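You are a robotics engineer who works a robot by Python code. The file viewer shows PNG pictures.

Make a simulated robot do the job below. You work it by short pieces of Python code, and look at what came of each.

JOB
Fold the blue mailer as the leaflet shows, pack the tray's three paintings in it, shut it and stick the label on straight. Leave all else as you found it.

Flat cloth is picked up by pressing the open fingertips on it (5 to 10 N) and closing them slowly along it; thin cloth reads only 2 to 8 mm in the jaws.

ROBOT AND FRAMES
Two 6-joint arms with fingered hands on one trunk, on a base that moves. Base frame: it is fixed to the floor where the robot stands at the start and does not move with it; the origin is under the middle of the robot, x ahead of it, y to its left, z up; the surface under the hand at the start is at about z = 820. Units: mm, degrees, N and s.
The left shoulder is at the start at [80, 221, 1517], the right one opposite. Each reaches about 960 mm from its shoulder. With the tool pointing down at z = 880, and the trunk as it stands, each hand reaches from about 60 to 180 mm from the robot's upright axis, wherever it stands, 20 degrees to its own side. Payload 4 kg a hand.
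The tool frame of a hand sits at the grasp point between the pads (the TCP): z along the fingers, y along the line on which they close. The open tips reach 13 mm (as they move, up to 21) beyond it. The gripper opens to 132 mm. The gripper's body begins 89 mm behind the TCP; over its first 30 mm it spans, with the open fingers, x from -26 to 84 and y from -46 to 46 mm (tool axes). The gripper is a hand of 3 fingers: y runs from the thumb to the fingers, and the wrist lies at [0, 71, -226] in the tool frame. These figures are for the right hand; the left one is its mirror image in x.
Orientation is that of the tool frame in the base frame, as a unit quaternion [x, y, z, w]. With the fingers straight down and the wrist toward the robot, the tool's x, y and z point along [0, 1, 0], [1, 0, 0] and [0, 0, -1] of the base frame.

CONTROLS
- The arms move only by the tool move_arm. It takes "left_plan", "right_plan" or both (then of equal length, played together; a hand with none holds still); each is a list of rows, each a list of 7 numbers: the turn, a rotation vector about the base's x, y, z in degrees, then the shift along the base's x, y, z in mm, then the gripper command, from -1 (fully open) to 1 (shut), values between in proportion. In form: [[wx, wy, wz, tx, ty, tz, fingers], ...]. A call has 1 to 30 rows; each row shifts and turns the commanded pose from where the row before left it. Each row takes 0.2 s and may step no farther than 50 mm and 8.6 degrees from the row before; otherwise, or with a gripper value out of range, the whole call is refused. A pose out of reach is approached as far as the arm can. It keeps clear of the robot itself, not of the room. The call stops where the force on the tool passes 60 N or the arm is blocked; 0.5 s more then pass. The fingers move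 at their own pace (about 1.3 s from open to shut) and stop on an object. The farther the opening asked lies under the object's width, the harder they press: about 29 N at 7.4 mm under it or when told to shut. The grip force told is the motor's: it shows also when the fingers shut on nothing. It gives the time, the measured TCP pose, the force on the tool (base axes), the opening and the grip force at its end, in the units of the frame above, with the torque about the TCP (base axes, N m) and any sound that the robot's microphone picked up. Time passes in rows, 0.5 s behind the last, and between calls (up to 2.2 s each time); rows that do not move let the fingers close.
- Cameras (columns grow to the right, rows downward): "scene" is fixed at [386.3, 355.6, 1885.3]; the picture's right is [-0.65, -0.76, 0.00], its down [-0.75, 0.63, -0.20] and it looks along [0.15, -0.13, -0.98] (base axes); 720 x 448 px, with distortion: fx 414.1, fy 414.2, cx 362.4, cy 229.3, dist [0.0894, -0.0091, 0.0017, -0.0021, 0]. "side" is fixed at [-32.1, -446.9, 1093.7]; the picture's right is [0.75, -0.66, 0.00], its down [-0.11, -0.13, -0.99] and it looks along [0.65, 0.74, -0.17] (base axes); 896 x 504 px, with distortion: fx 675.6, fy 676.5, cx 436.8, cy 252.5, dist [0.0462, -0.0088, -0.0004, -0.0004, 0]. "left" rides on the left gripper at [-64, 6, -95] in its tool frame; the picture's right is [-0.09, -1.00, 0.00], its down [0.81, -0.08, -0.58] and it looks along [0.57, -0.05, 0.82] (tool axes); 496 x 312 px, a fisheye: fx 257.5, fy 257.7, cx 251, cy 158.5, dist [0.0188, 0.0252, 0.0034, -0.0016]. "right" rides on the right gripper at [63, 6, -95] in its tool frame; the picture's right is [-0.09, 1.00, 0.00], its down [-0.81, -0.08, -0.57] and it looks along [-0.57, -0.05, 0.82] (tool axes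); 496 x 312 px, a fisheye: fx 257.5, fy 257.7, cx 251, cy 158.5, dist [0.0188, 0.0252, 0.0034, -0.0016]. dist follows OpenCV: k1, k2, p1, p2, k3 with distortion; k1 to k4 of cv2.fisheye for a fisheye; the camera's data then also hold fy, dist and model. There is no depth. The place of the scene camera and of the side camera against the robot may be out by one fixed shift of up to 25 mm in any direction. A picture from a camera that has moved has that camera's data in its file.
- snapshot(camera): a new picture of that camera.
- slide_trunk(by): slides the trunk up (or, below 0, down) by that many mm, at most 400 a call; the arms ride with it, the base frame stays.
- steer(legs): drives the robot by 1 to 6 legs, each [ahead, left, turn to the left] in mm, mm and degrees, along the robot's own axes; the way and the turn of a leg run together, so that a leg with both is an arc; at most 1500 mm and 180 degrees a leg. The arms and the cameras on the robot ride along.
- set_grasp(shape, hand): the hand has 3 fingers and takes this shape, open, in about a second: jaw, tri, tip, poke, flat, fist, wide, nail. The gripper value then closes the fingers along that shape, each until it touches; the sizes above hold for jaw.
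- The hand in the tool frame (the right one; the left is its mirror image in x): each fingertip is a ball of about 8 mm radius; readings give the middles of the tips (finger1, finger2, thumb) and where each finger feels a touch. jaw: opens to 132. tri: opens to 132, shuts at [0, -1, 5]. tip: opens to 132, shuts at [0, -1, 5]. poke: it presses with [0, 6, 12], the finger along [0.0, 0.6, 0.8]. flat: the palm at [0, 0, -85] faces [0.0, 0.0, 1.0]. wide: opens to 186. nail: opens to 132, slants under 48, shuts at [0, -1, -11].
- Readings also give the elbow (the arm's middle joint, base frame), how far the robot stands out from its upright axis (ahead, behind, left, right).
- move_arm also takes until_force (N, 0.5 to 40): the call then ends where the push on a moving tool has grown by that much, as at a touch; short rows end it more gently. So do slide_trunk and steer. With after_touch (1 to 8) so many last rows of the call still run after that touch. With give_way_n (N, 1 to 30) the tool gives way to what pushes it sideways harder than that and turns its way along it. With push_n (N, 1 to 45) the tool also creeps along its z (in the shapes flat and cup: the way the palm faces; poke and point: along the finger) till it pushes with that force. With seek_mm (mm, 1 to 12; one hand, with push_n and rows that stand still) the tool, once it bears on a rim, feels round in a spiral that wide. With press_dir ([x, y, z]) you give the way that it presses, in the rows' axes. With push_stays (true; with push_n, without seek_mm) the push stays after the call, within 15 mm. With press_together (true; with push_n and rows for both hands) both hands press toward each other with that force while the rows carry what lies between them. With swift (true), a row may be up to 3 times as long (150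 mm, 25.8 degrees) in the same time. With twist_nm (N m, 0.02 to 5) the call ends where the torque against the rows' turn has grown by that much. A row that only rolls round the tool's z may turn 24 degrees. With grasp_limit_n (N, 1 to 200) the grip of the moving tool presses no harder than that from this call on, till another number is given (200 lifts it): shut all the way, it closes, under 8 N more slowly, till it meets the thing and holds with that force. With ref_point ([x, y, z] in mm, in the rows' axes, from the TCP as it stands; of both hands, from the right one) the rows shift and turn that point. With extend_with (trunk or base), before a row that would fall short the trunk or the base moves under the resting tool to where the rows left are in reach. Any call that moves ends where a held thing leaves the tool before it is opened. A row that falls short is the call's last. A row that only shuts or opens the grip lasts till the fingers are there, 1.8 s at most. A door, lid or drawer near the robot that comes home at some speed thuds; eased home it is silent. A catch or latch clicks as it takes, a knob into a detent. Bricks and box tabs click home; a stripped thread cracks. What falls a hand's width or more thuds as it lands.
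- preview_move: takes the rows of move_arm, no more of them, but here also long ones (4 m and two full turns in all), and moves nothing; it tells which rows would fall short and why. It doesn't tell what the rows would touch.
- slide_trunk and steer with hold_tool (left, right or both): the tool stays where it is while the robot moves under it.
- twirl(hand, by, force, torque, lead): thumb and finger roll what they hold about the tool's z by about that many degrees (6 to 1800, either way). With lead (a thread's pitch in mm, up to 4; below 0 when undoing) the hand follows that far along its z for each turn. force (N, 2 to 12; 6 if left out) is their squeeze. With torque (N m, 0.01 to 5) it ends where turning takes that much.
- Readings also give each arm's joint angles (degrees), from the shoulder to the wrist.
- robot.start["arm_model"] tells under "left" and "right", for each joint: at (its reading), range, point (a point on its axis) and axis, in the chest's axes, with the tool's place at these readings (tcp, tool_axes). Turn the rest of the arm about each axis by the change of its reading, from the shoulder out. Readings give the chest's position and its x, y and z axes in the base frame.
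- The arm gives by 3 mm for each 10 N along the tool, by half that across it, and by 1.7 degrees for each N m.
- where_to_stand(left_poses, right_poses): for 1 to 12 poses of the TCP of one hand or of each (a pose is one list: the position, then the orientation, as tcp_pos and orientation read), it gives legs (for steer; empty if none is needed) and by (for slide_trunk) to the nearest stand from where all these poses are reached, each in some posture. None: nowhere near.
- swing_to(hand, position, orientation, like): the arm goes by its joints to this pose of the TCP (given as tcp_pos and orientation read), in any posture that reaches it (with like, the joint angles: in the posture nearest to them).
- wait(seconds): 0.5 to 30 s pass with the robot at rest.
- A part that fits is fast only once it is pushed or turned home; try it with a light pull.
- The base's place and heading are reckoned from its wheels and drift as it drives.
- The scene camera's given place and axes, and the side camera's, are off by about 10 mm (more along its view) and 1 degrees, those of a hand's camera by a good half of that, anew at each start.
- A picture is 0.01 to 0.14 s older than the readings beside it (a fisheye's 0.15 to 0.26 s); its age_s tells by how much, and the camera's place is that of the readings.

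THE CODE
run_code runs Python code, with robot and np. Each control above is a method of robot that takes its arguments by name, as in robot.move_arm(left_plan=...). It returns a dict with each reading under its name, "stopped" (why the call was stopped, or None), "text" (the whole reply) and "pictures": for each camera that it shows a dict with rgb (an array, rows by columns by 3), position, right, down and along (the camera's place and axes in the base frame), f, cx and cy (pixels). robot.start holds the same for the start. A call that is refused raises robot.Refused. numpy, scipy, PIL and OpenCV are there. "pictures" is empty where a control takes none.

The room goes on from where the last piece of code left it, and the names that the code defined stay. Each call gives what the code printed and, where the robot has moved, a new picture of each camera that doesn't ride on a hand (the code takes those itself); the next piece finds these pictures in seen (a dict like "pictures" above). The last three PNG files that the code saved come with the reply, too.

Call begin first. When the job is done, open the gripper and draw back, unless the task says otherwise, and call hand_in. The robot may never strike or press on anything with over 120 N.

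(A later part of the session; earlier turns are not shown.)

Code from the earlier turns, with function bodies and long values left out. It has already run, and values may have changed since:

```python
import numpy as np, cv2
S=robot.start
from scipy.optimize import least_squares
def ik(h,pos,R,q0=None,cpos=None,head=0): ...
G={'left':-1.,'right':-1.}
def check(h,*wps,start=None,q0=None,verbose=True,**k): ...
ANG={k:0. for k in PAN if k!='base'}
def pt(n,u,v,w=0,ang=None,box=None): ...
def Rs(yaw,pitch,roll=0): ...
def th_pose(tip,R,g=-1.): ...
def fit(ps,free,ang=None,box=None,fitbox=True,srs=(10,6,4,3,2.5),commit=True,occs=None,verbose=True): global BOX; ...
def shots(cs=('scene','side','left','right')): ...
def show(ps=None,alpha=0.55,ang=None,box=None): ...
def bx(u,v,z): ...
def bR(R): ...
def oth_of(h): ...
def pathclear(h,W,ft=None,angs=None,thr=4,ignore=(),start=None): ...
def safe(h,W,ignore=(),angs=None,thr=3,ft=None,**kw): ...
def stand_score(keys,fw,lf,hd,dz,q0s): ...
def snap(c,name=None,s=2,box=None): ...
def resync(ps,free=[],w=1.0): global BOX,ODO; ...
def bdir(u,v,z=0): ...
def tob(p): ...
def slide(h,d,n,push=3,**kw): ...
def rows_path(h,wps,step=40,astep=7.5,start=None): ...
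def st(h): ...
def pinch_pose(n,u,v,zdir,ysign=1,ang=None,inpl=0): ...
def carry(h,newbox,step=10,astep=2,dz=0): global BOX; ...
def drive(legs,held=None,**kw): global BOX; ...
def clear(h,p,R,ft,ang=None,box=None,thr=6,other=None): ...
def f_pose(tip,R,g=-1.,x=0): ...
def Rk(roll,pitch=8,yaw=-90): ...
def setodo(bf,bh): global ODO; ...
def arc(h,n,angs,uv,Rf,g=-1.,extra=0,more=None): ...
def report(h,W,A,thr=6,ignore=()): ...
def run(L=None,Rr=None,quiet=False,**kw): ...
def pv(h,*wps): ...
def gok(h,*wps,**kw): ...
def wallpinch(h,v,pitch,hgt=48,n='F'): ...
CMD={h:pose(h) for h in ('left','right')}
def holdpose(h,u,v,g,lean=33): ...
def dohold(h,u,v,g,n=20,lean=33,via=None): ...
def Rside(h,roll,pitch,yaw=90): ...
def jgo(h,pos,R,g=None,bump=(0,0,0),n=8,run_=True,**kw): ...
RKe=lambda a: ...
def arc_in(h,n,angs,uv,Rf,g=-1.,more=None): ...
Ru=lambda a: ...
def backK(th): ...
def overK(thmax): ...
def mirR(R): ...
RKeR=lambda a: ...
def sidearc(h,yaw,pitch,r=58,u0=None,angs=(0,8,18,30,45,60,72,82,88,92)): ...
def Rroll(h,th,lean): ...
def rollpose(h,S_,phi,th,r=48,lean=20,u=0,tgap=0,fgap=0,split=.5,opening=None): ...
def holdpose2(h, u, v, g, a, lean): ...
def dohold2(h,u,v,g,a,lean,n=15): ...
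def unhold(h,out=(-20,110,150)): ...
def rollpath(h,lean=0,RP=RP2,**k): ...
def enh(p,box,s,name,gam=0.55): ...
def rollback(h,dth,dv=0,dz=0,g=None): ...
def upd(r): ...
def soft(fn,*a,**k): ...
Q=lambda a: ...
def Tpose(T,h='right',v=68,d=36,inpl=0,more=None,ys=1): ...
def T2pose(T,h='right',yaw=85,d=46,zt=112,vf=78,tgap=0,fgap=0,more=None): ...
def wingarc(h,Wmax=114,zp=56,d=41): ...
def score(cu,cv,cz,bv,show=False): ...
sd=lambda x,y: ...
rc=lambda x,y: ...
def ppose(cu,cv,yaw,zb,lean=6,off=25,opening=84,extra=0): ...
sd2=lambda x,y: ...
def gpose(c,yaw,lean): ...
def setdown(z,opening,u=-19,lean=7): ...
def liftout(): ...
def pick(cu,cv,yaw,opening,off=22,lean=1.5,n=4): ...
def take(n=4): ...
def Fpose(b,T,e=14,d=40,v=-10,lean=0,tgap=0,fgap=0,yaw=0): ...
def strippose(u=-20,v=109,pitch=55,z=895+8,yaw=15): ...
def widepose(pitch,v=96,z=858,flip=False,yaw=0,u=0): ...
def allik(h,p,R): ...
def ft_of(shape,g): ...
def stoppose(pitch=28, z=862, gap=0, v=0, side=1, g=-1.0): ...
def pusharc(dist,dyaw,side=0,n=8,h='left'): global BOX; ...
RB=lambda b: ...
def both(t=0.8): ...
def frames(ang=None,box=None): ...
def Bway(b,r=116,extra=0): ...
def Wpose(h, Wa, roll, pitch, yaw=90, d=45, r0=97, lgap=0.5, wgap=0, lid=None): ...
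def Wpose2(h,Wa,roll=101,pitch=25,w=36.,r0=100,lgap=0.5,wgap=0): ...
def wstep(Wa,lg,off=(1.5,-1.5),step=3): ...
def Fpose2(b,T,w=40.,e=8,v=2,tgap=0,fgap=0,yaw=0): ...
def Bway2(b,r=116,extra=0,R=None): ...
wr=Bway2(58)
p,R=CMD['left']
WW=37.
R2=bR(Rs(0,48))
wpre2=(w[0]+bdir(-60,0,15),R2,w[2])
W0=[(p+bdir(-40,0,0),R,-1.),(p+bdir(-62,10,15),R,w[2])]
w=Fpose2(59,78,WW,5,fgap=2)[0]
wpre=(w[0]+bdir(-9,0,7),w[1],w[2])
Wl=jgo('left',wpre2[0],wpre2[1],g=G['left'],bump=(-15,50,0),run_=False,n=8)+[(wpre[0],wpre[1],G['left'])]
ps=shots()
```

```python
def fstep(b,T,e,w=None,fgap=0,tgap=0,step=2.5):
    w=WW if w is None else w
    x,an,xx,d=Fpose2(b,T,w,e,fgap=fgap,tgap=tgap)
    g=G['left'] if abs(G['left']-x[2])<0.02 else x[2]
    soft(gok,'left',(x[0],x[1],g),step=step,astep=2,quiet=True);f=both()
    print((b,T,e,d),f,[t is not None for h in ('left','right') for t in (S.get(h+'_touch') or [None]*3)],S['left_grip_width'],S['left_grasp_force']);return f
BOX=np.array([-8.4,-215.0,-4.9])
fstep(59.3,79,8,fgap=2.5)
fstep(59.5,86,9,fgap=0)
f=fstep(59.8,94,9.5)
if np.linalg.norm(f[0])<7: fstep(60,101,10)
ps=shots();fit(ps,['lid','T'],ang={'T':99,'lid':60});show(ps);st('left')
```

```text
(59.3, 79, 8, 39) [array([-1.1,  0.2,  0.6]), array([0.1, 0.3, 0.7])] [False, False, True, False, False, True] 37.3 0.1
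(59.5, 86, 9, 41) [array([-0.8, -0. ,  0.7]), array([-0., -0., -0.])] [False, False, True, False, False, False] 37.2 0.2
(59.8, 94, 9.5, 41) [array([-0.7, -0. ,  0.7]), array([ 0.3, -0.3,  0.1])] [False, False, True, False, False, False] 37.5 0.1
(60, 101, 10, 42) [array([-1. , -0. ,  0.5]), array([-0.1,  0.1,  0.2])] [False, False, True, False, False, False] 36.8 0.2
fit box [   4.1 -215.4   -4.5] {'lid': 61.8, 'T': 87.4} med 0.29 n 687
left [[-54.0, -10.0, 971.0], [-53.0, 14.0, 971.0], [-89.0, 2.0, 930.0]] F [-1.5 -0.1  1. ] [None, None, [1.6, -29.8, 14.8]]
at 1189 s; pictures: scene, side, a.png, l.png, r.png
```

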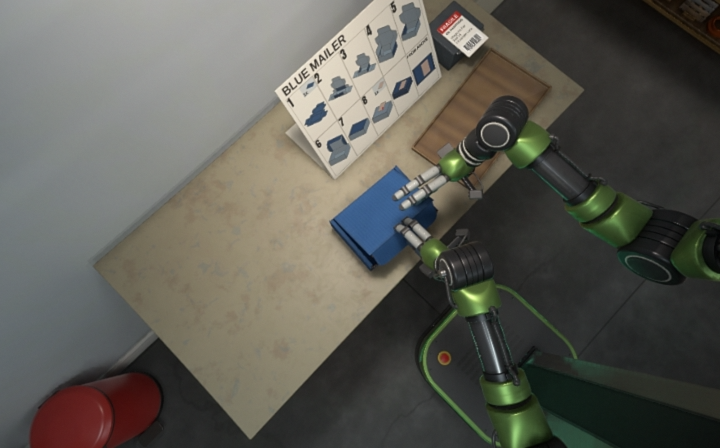

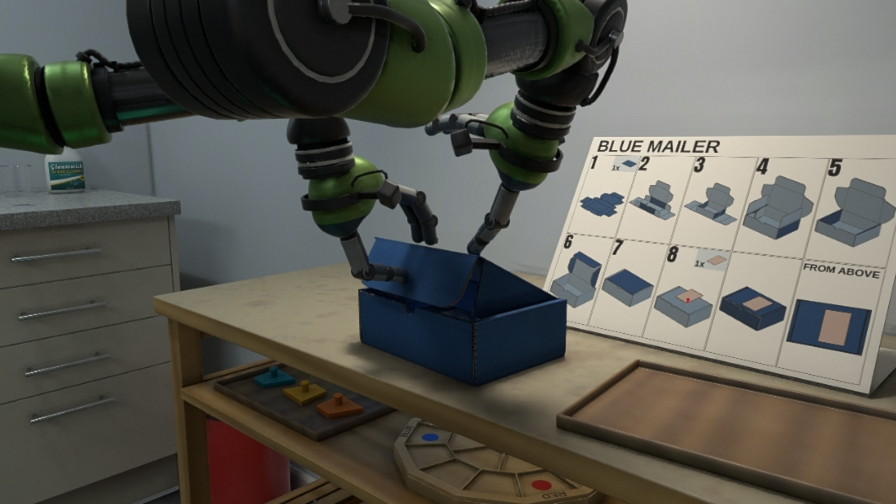

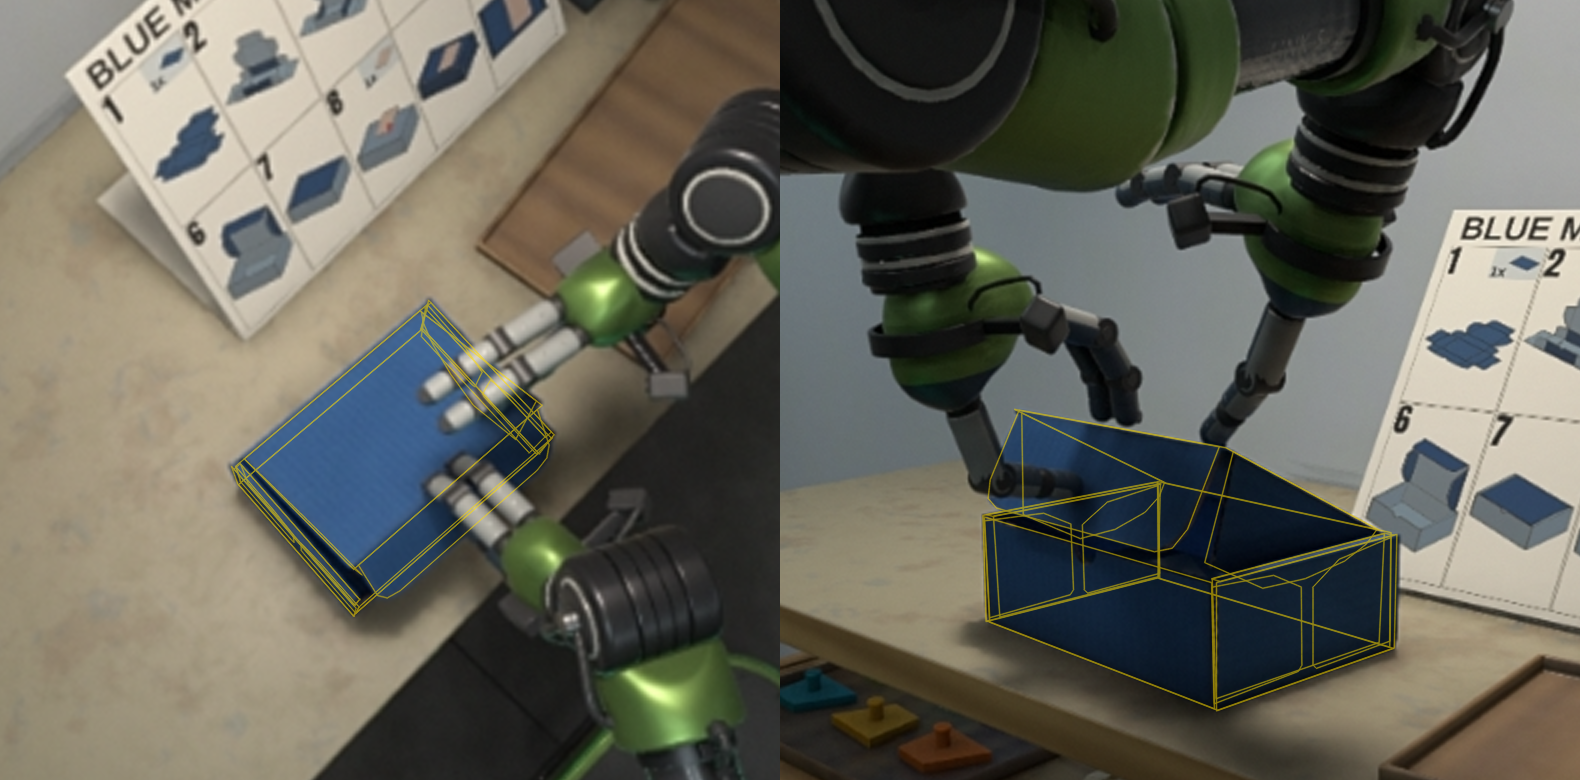

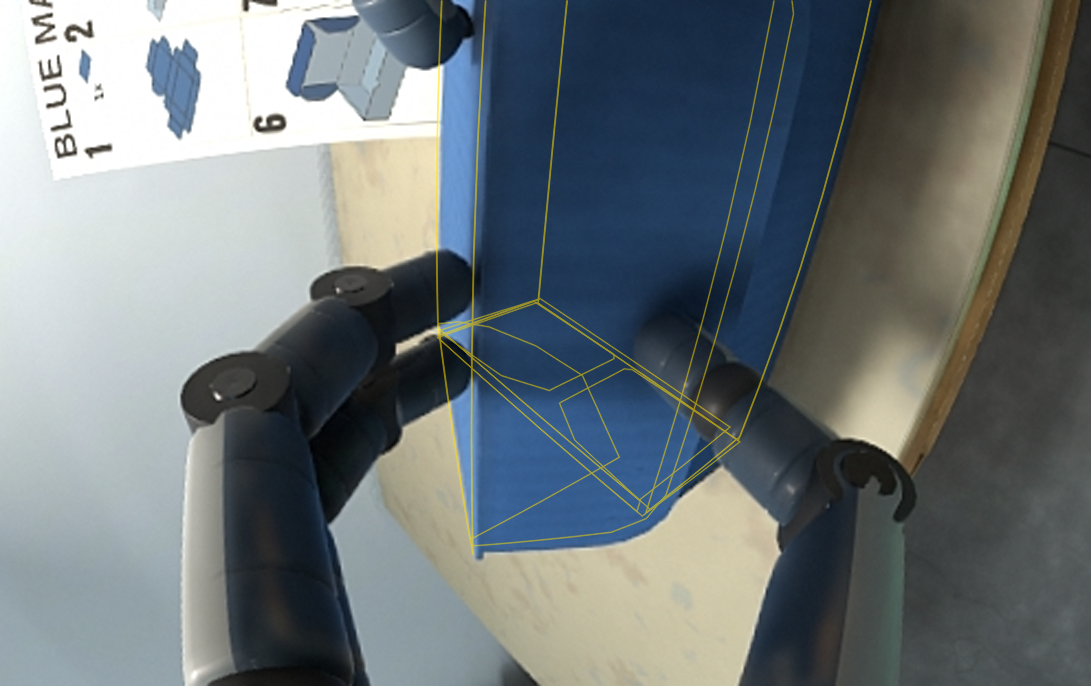

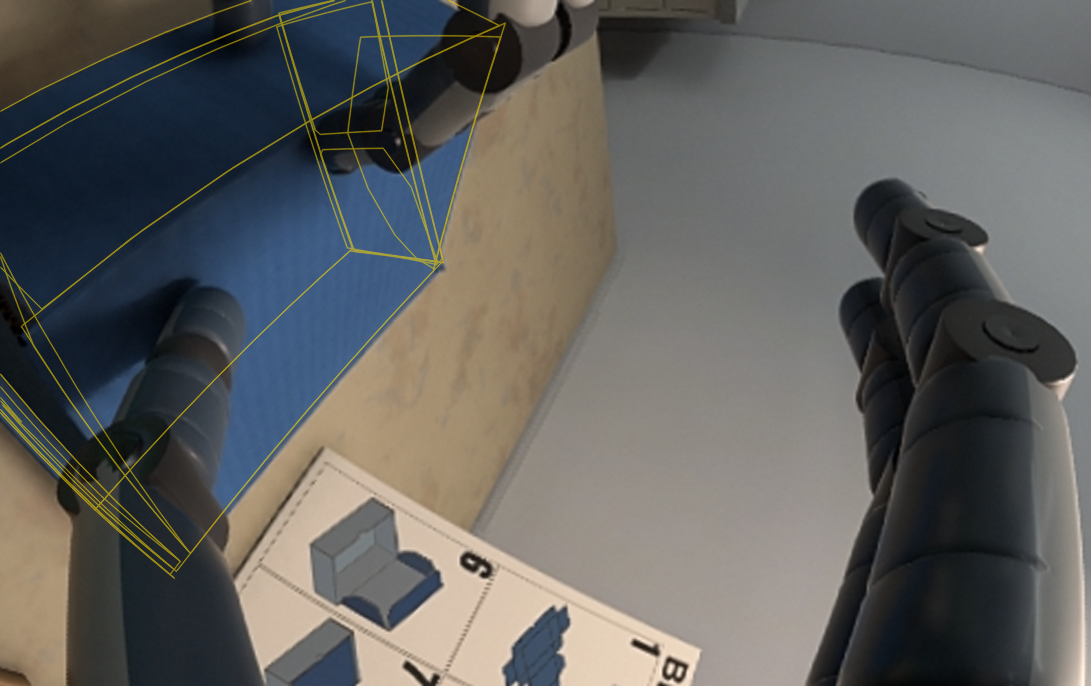

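```python
for ro,pi,ya in ((4,24,84),(6,30,82),(8,35,80),(6,40,80)):
    Rk=Rside('right',ro,pi,ya);w=th_pose(bx(85.5,-2,882),Rk,-1.)
    print(ro,pi,ya,[q for q in allik('right',w[0],w[1]) if q[5]<0],clear('right',w[0],w[1],ft_of('jaw',-1),thr=5,other=oth_of('right')))
Rk=Rside('right',6,30,82)
p,R=CMD['right']
Wk=[(p+[0,0,14],R,-1.),th_pose(bx(70,-40,955),Rk,-1.),th_pose(bx(100,-10,915),Rk,-1.),th_pose(bx(98,-2,882),Rk,-1.)]
print(pathclear('right',Wk,thr=15),pv('right',*Wk));check('right',*Wk)
```

```text
4 24 84 [[-10, 36, 0, 39, 26, -64, -80]] {'K:t2': -2.0, 'K:t3': -1.0, 'lid:t2': -2.0, 'lid:t3': -1.0}
6 30 82 [[-13, 34, 0, 46, 18, -66, -71]] {'K:t2': -2.0, 'K:t3': -2.0, 'lid:t2': -2.0, 'lid:t3': -2.0}
8 35 80 [[-15, 32, 0, 49, 11, -67, -65]] {'K:t2': -2.0, 'K:t3': -2.0, 'lid:t2': -2.0, 'lid:t3': -2.0}
6 40 80 [[-17, 36, 0, 44, 7, -70, -61]] {'K:t2': 0.0, 'K:t3': -1.0, 'lid:t2': 0.0, 'lid:t3': -1.0}
{'lid:t3': (9.0, 0), 'K:t3': (11.0, 3), 'K:t2': (9.0, 3), 'lid:t2': (9.0, 3)} None
right maxerr 0.0 at 1/7 min [-12.  12.  40.  17. -95. -73.] max [ -6.  37.  94.  24. -64. -69.] end [-12.  37.  40.  18. -64. -73.] jump 11.0
at 1189 s; pictures: scene, side
```

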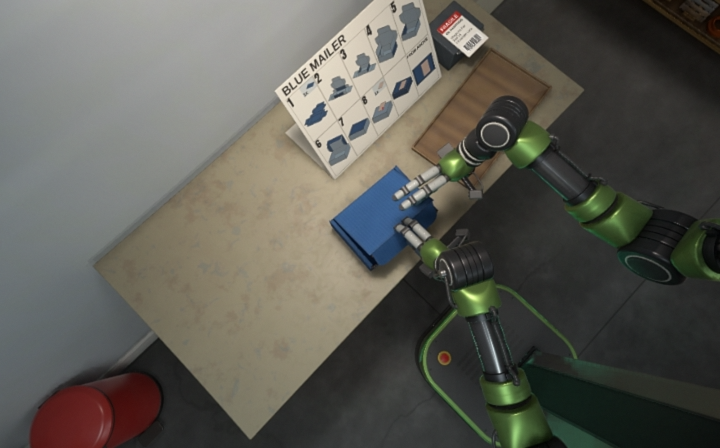

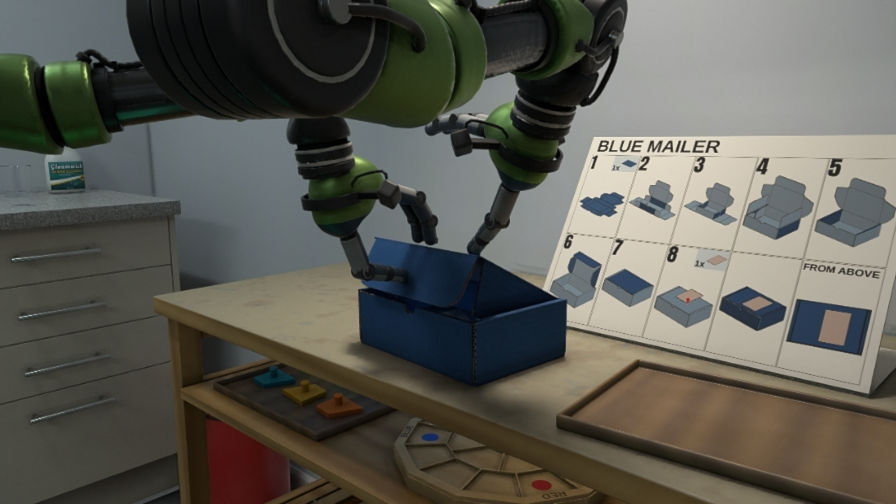

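```python
Wk=[(p+[0,0,14],R,-1.),th_pose(bx(70,-40,955),Rk,-1.),th_pose(bx(100,0,915),Rk,-1.),th_pose(bx(97,10,882),Rk,-1.)]
safe('right',Wk,step=10,astep=4,thr=4);print(both())
ps=shots();fit(ps,['lid','T'])
for u in (91,89,87.5):
    gok('right',th_pose(bx(u,10,882),Rk,-1.),step=2,quiet=True);f=both();print(u,f,S.get('right_touch'))
    if S.get('right_touch') and S['right_touch'][2] is not None: break
ps=shots();fit(ps,['lid','T']);show(ps);st('left');st('right')
```

```text
[array([-0.7, -0.4,  0.7]), array([-0.2, -0. ,  0.2])]
fit box [   3.9 -215.5   -4.8] {'lid': 62.2, 'T': 82.5} med 0.30 n 617
91 [array([-0.6, -0.1,  0.8]), array([-0.1, -0. ,  0.4])] None
89 [array([-1. ,  0.1,  0.8]), array([ 0.3, -0. ,  0.3])] None
87.5 [array([-1.7, -0.1,  1.1]), array([ 2.4, -0.9,  2.5])] [None, None, [7.2, -73.0, -14.0]]
fit box [   4.4 -215.5   -4.8] {'lid': 62.1, 'T': 81.7} med 0.35 n 620
left [[-55.0, -10.0, 971.0], [-54.0, 14.0, 971.0], [-90.0, 4.0, 932.0]] F [-2.2 -0.3  0.7] [None, None, [3.1, -30.3, 14.0]]
right [[73.0, 86.0, 1011.0], [96.0, 83.0, 1014.0], [89.0, 10.0, 883.0]] F [ 2.5 -1.1  2.7] [None, None, [7.2, -73.0, -14.0]]
at 1200 s; pictures: scene, side, a.png, l.png, r.png
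```

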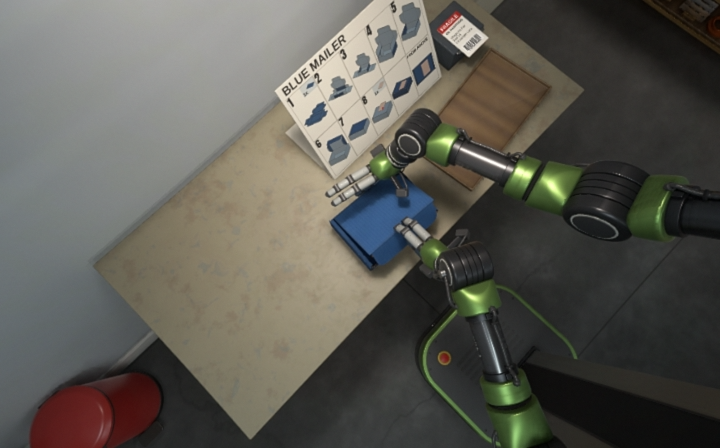

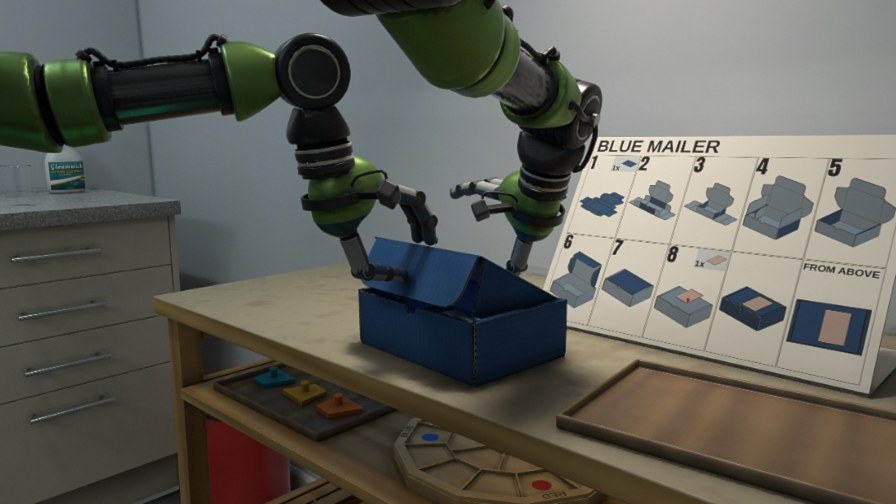

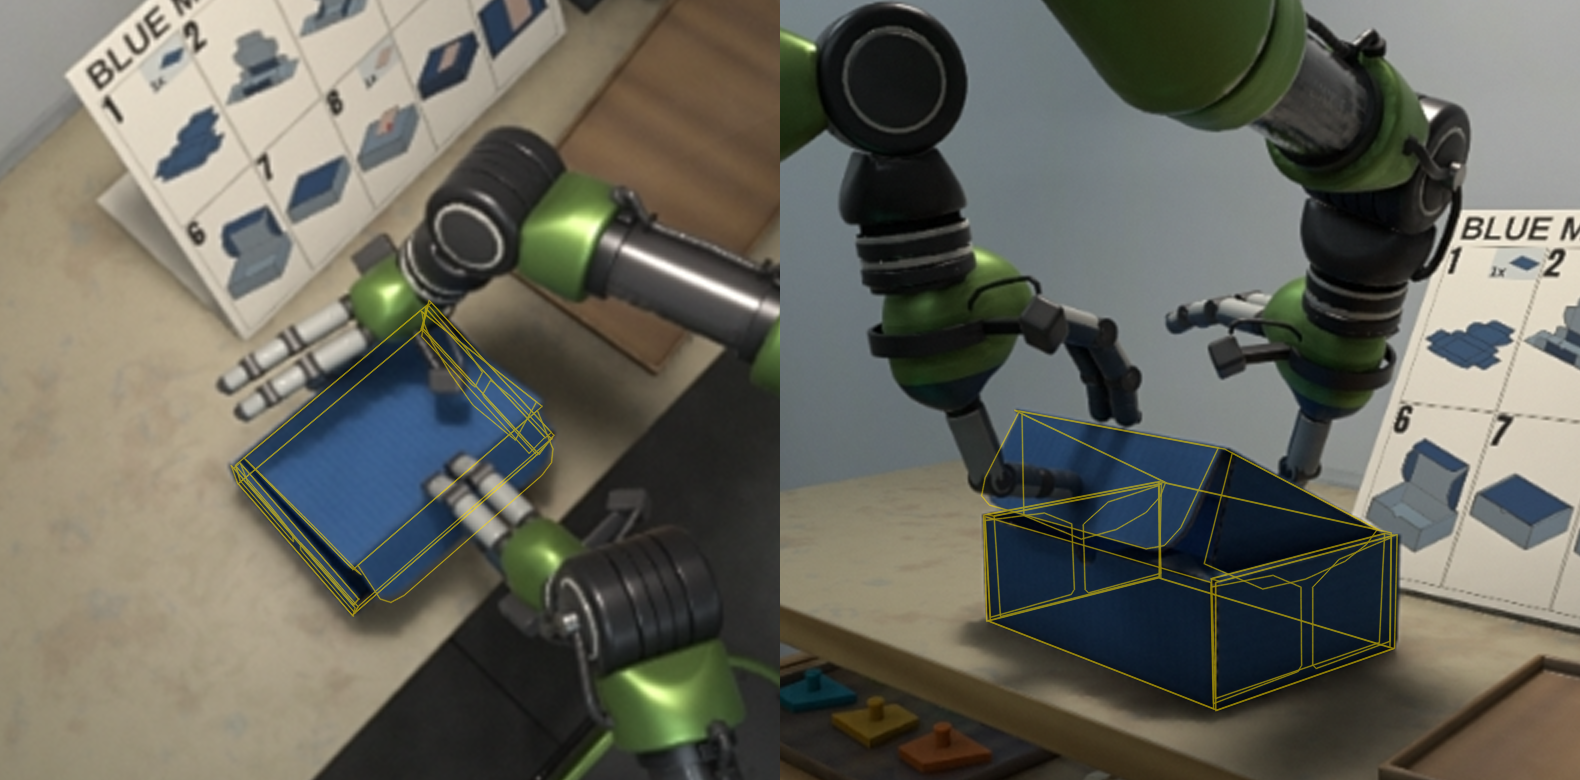

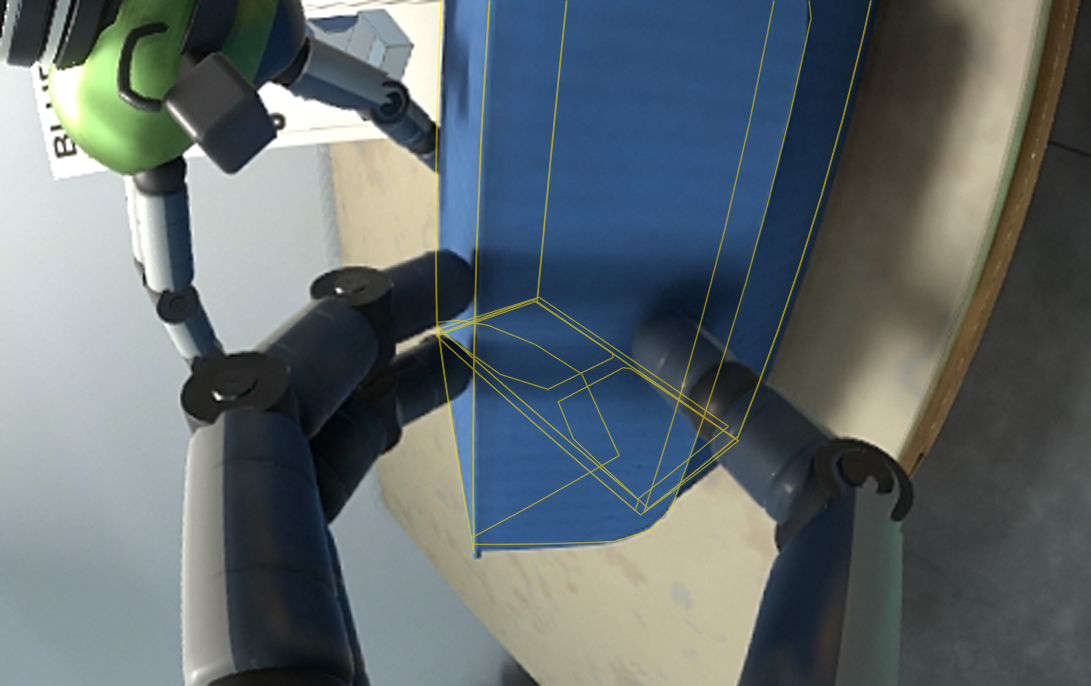

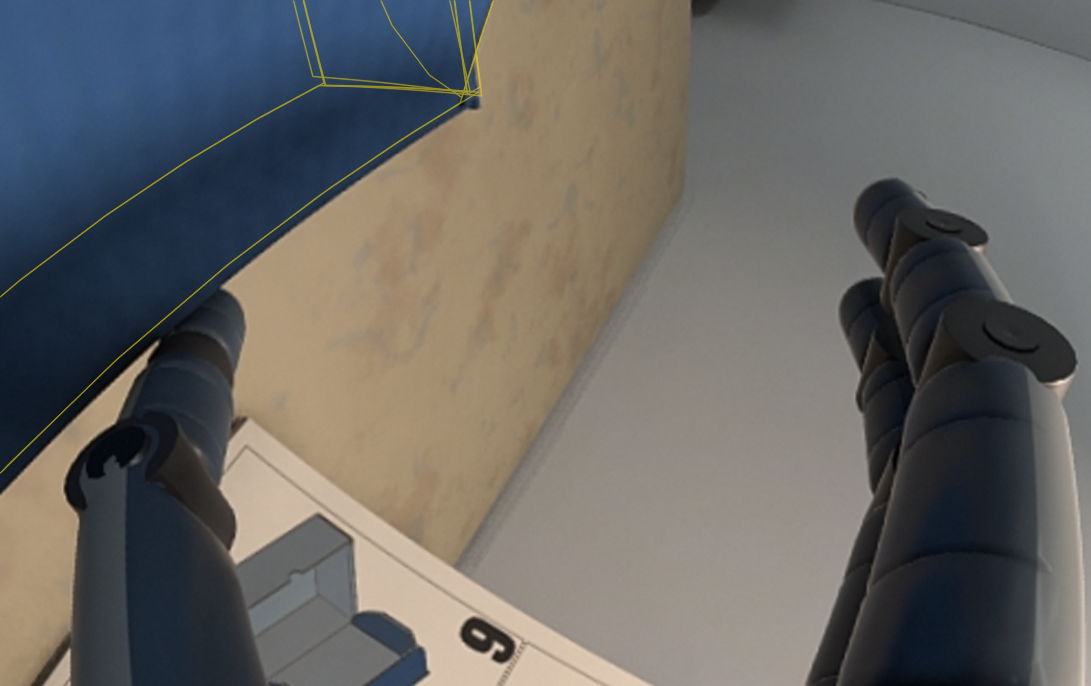

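```python
ANG['T']=84
for a in ((61.3,90,6,None,1.5),(60.7,99,9,None,0.5),(60.5,108,12)):
    f=fstep(*a)
    if np.linalg.norm(f[0])>8: break
ps=shots();fit(ps,['lid','T'],ang={'T':106,'lid':60.5});show(ps);st('left');st('right')
print('tip',tob(pt('T',363.5,0)))
```

```text
(61.3, 90, 6, 41) [array([-1.9, -0.1,  1. ]), array([ 2.6, -0.6,  2.7])] [False, False, True, False, False, True] 35.1 0.0
(60.7, 99, 9, 42) [array([-2.2, -0.4,  1.1]), array([ 2.7, -0.5,  2.3])] [False, False, True, False, False, True] 37.5 0.0
(60.5, 108, 12, 43) [array([-2.6,  0.3,  0.9]), array([ 2.8, -0.5,  2.3])] [False, False, True, False, False, True] 37.6 0.1
fit box [   4.9 -215.1   -4.2] {'lid': 60.3, 'T': 102.5} med 0.45 n 692
left [[-42.0, -10.0, 969.0], [-41.0, 14.0, 969.0], [-76.0, 3.0, 927.0]] F [-2.9  0.1  1.1] [None, None, [0.7, -27.7, 13.8]]
right [[73.0, 85.0, 1011.0], [96.0, 82.0, 1015.0], [89.0, 10.0, 883.0]] F [ 3.  -0.6  2.9] [None, None, [8.1, -73.2, -14.4]]
tip [-74.5  -0.  904.1]
at 1206 s; pictures: scene, side, a.png, l.png, r.png
```

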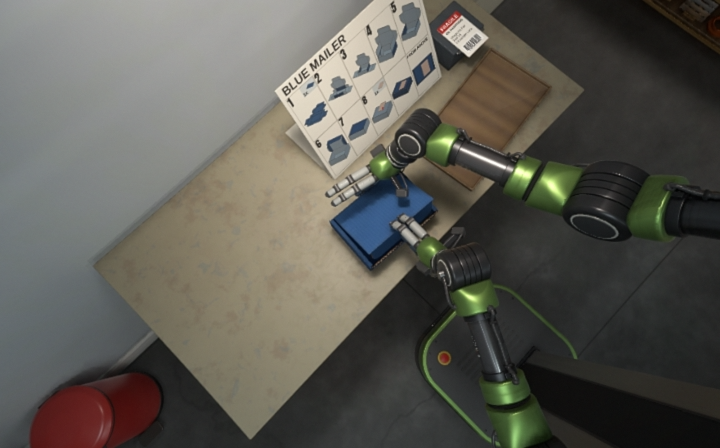

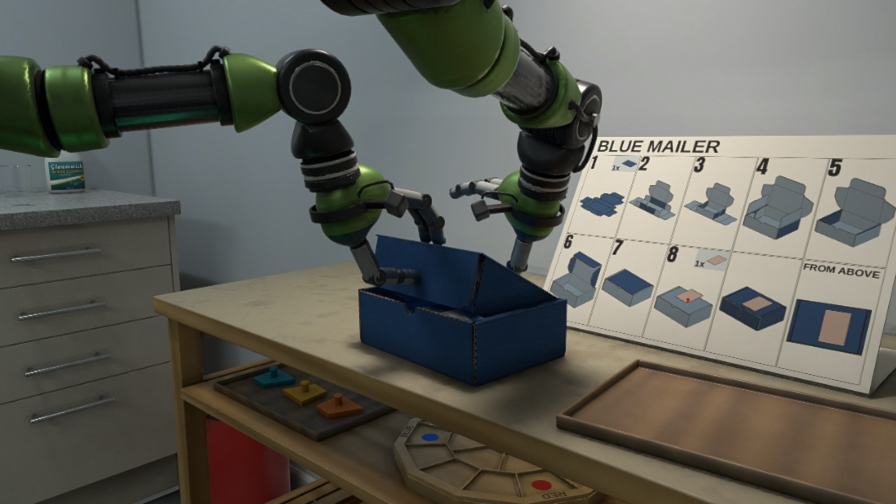

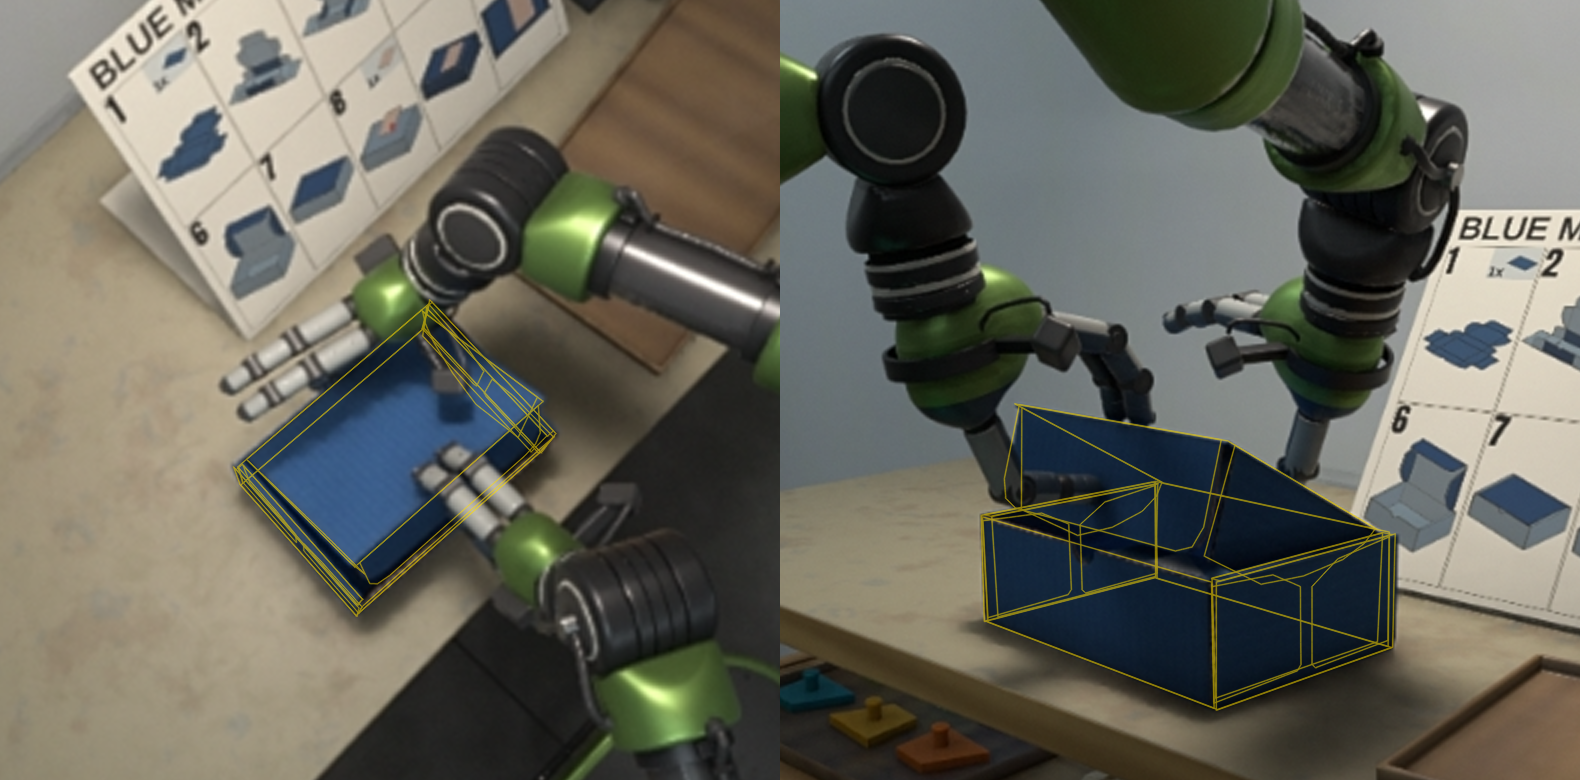

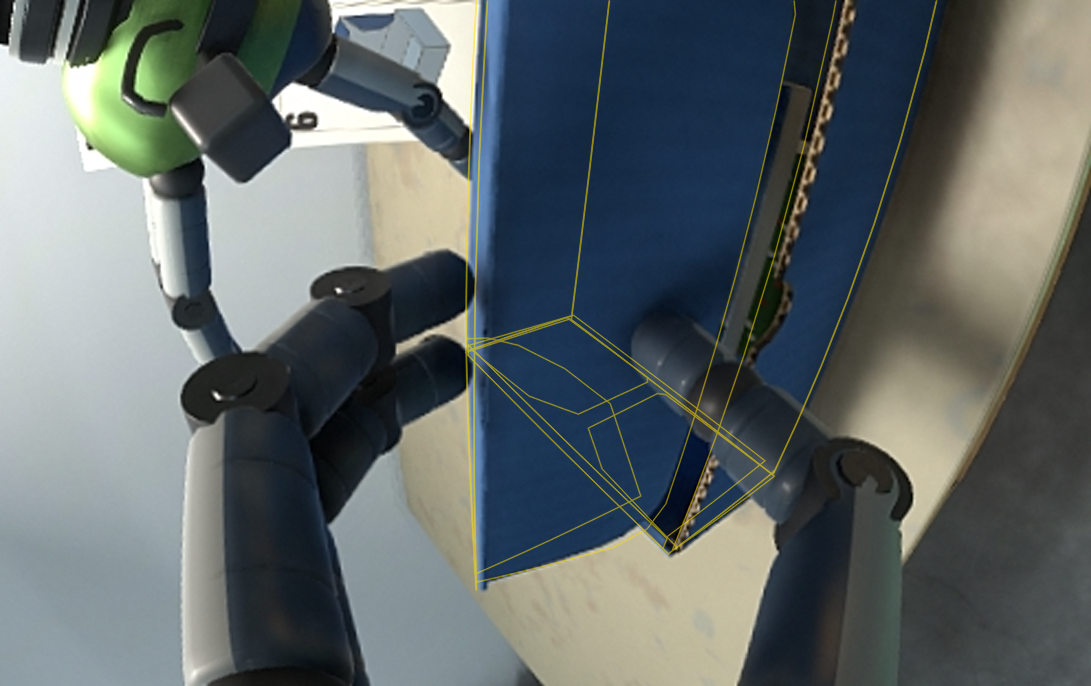

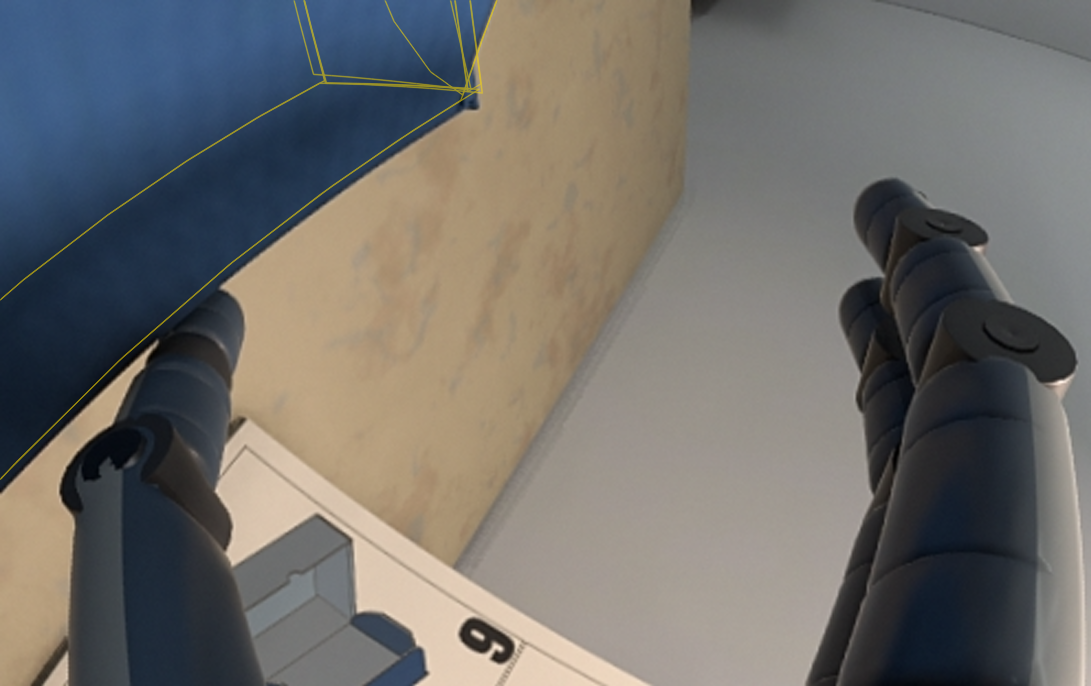

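```python
BOX=np.array([4.6,-215.3,-4.5])
for a in ((61,113,13),(63.5,113,13),(66,112,13),(68.5,110,13)):
    f=fstep(*a)
    if np.linalg.norm(f[0])>6: break
ps=shots();fit(ps,['lid','T'],ang={'T':a[1]-4,'lid':a[0]},commit=False);ANG['lid']=a[0];ANG['T']=a[1]-4;show(ps);st('left');st('right')
print('tip',tob(pt('T',363.5,0)))
```

```text
(61, 113, 13, 44) [array([-2.5,  0.6,  1.1]), array([ 2.8, -1. ,  2. ])] [False, False, True, False, False, True] 36.8 0.1
(63.5, 113, 13, 44) [array([-1.8,  0. ,  1.5]), array([ 2.8, -0.4,  2.1])] [False, False, True, False, False, True] 37.7 0.1
(66, 112, 13, 44) [array([-2. , -0.6,  0.9]), array([ 2.5, -0.3,  2.4])] [True, False, True, False, False, True] 37.0 0.0
(68.5, 110, 13, 43) [array([-1.5, -0.5,  1.3]), array([ 2.6, -0.1,  2.3])] [True, True, True, False, False, True] 36.1 0.1
fit box [   4.2 -214.8   -4.2] {'lid': 68.0, 'T': 106.7} med 0.38 n 641
left [[-48.0, -9.0, 953.0], [-48.0, 14.0, 953.0], [-73.0, 3.0, 904.0]] F [-2.5 -0.5  1.3] [[-11.6, 19.6, 6.1], [11.4, 18.9, 5.6], [-0.3, -27.1, 14.2]]
right [[73.0, 85.0, 1011.0], [96.0, 82.0, 1015.0], [88.0, 11.0, 884.0]] F [ 3.1 -0.1  2.8] [None, None, [8.3, -72.8, -14.6]]
tip [-70.3  -0.  882.4]
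at 1214 s; pictures: scene, side, a.png, l.png, r.png
```

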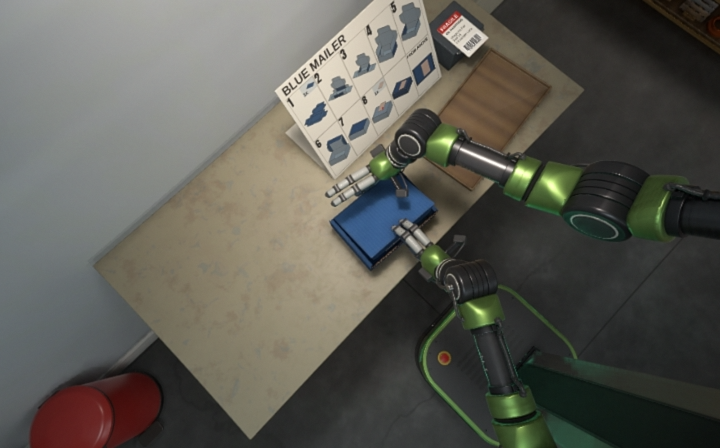

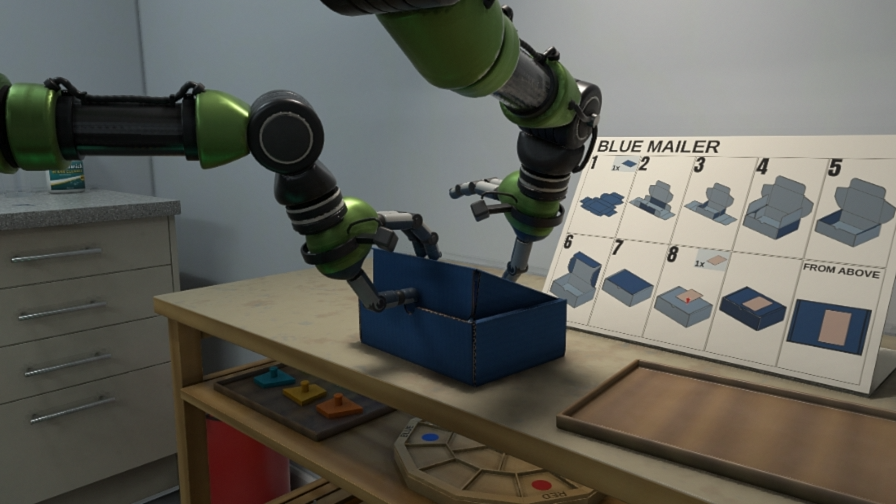

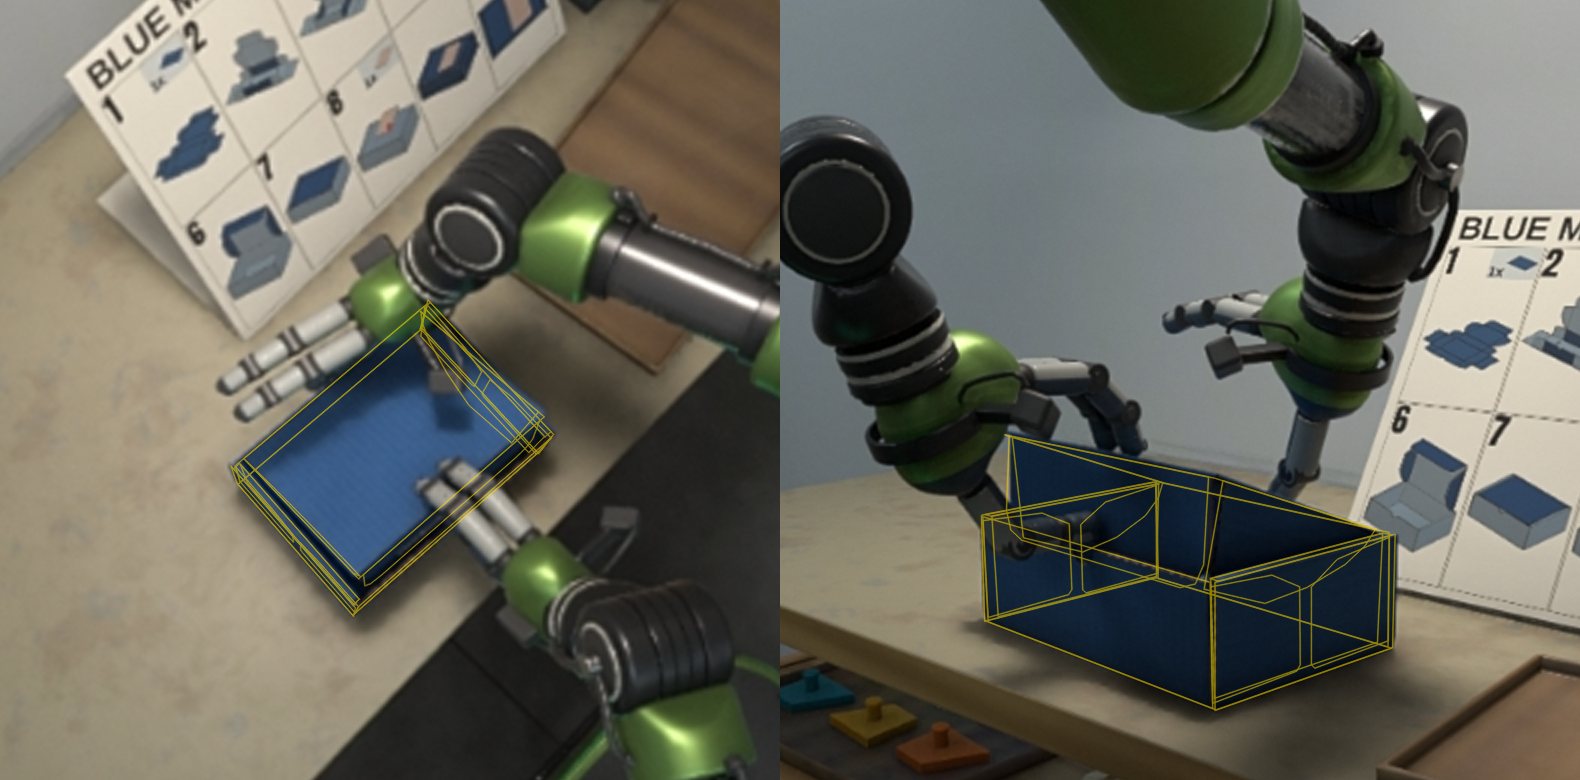

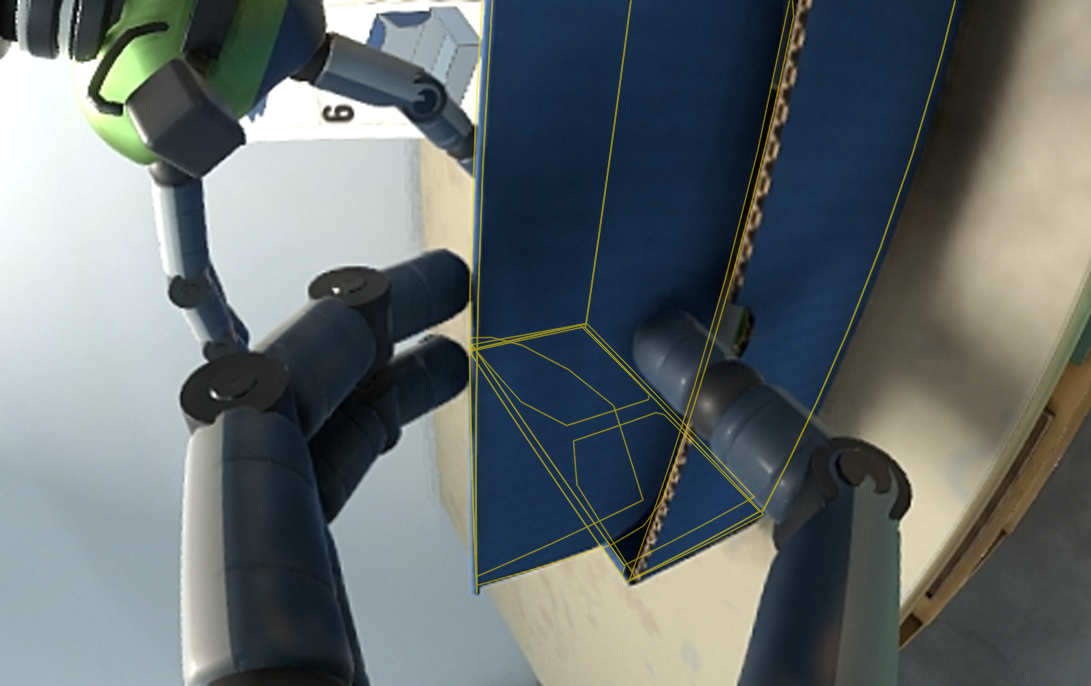

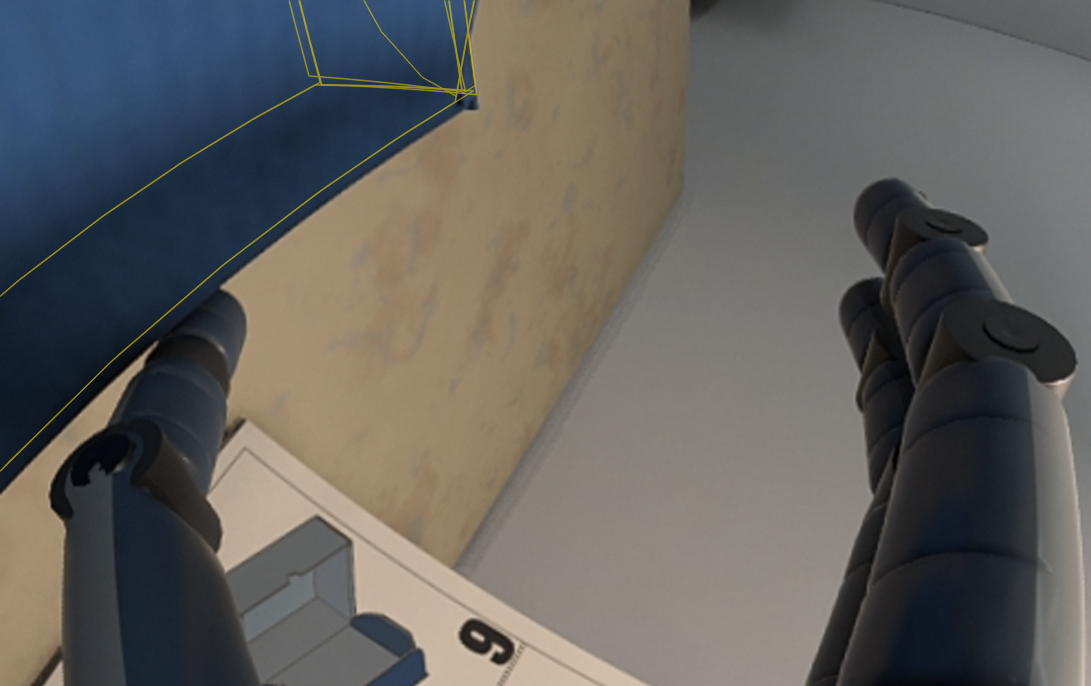

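```python
def Lpose(b,pitch,e=13,v=2.5):
    R=bR(Rs(0,pitch));return f_pose(pt('lid',298.4-e,v,-9.5,{'lid':b}),R,G['left'])
for b,pi in ((69.3,36),(70.5,45),(72,54),(76,56),(80,56),(84,56)):
    w=Lpose(b,pi);c=clear('left',w[0],w[1],ft_of('jaw',w[2]),{'lid':b,'T':180-b-8},thr=4,other=oth_of('left'))
    soft(gok,'left',w,step=2.5,astep=2.5,quiet=True);f=both();print(b,f,c,[t is not None for t in (S.get('left_touch') or [None]*3)])
    if np.linalg.norm(f[0])>7: break
ANG['lid']=b;ANG['T']=93
ps=shots();fit(ps,['lid','F'],commit=False);show(ps)
```

```text
69.3 [array([ 0.9, -0.3,  1.1]), array([0.3, 0.3, 1. ])] {'lid:f3': 1.0, 'T:t3': 3.0} [True, True, False]
70.5 [array([ 1. , -0.5,  1.1]), array([ 0. , -0.2,  0.4])] {'lid:f3': 0.0} [True, True, False]
72 [array([0.3, 0.2, 1.2]), array([ 0.1, -0.3,  0.3])] {'lid:f3': 0.0} [True, True, False]
76 [array([ 0.6, -0. ,  1.3]), array([-0.1, -0. ,  0.2])] {'lid:f3': 0.0} [True, True, False]
80 [array([0.5, 0.1, 1. ]), array([0.1, 0.2, 0.1])] {'lid:f3': 0.0} [True, True, False]
84 [array([-0. , -0.1,  1. ]), array([ 0.2, -0.2, -0.1])] {'lid:f3': 1.0} [False, True, False]
fit box [   0.8 -215.    -4.6] {'lid': 82.7, 'F': 89.3} med 0.27 n 664
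at 1227 s; pictures: scene, side, a.png, l.png, r.png
```

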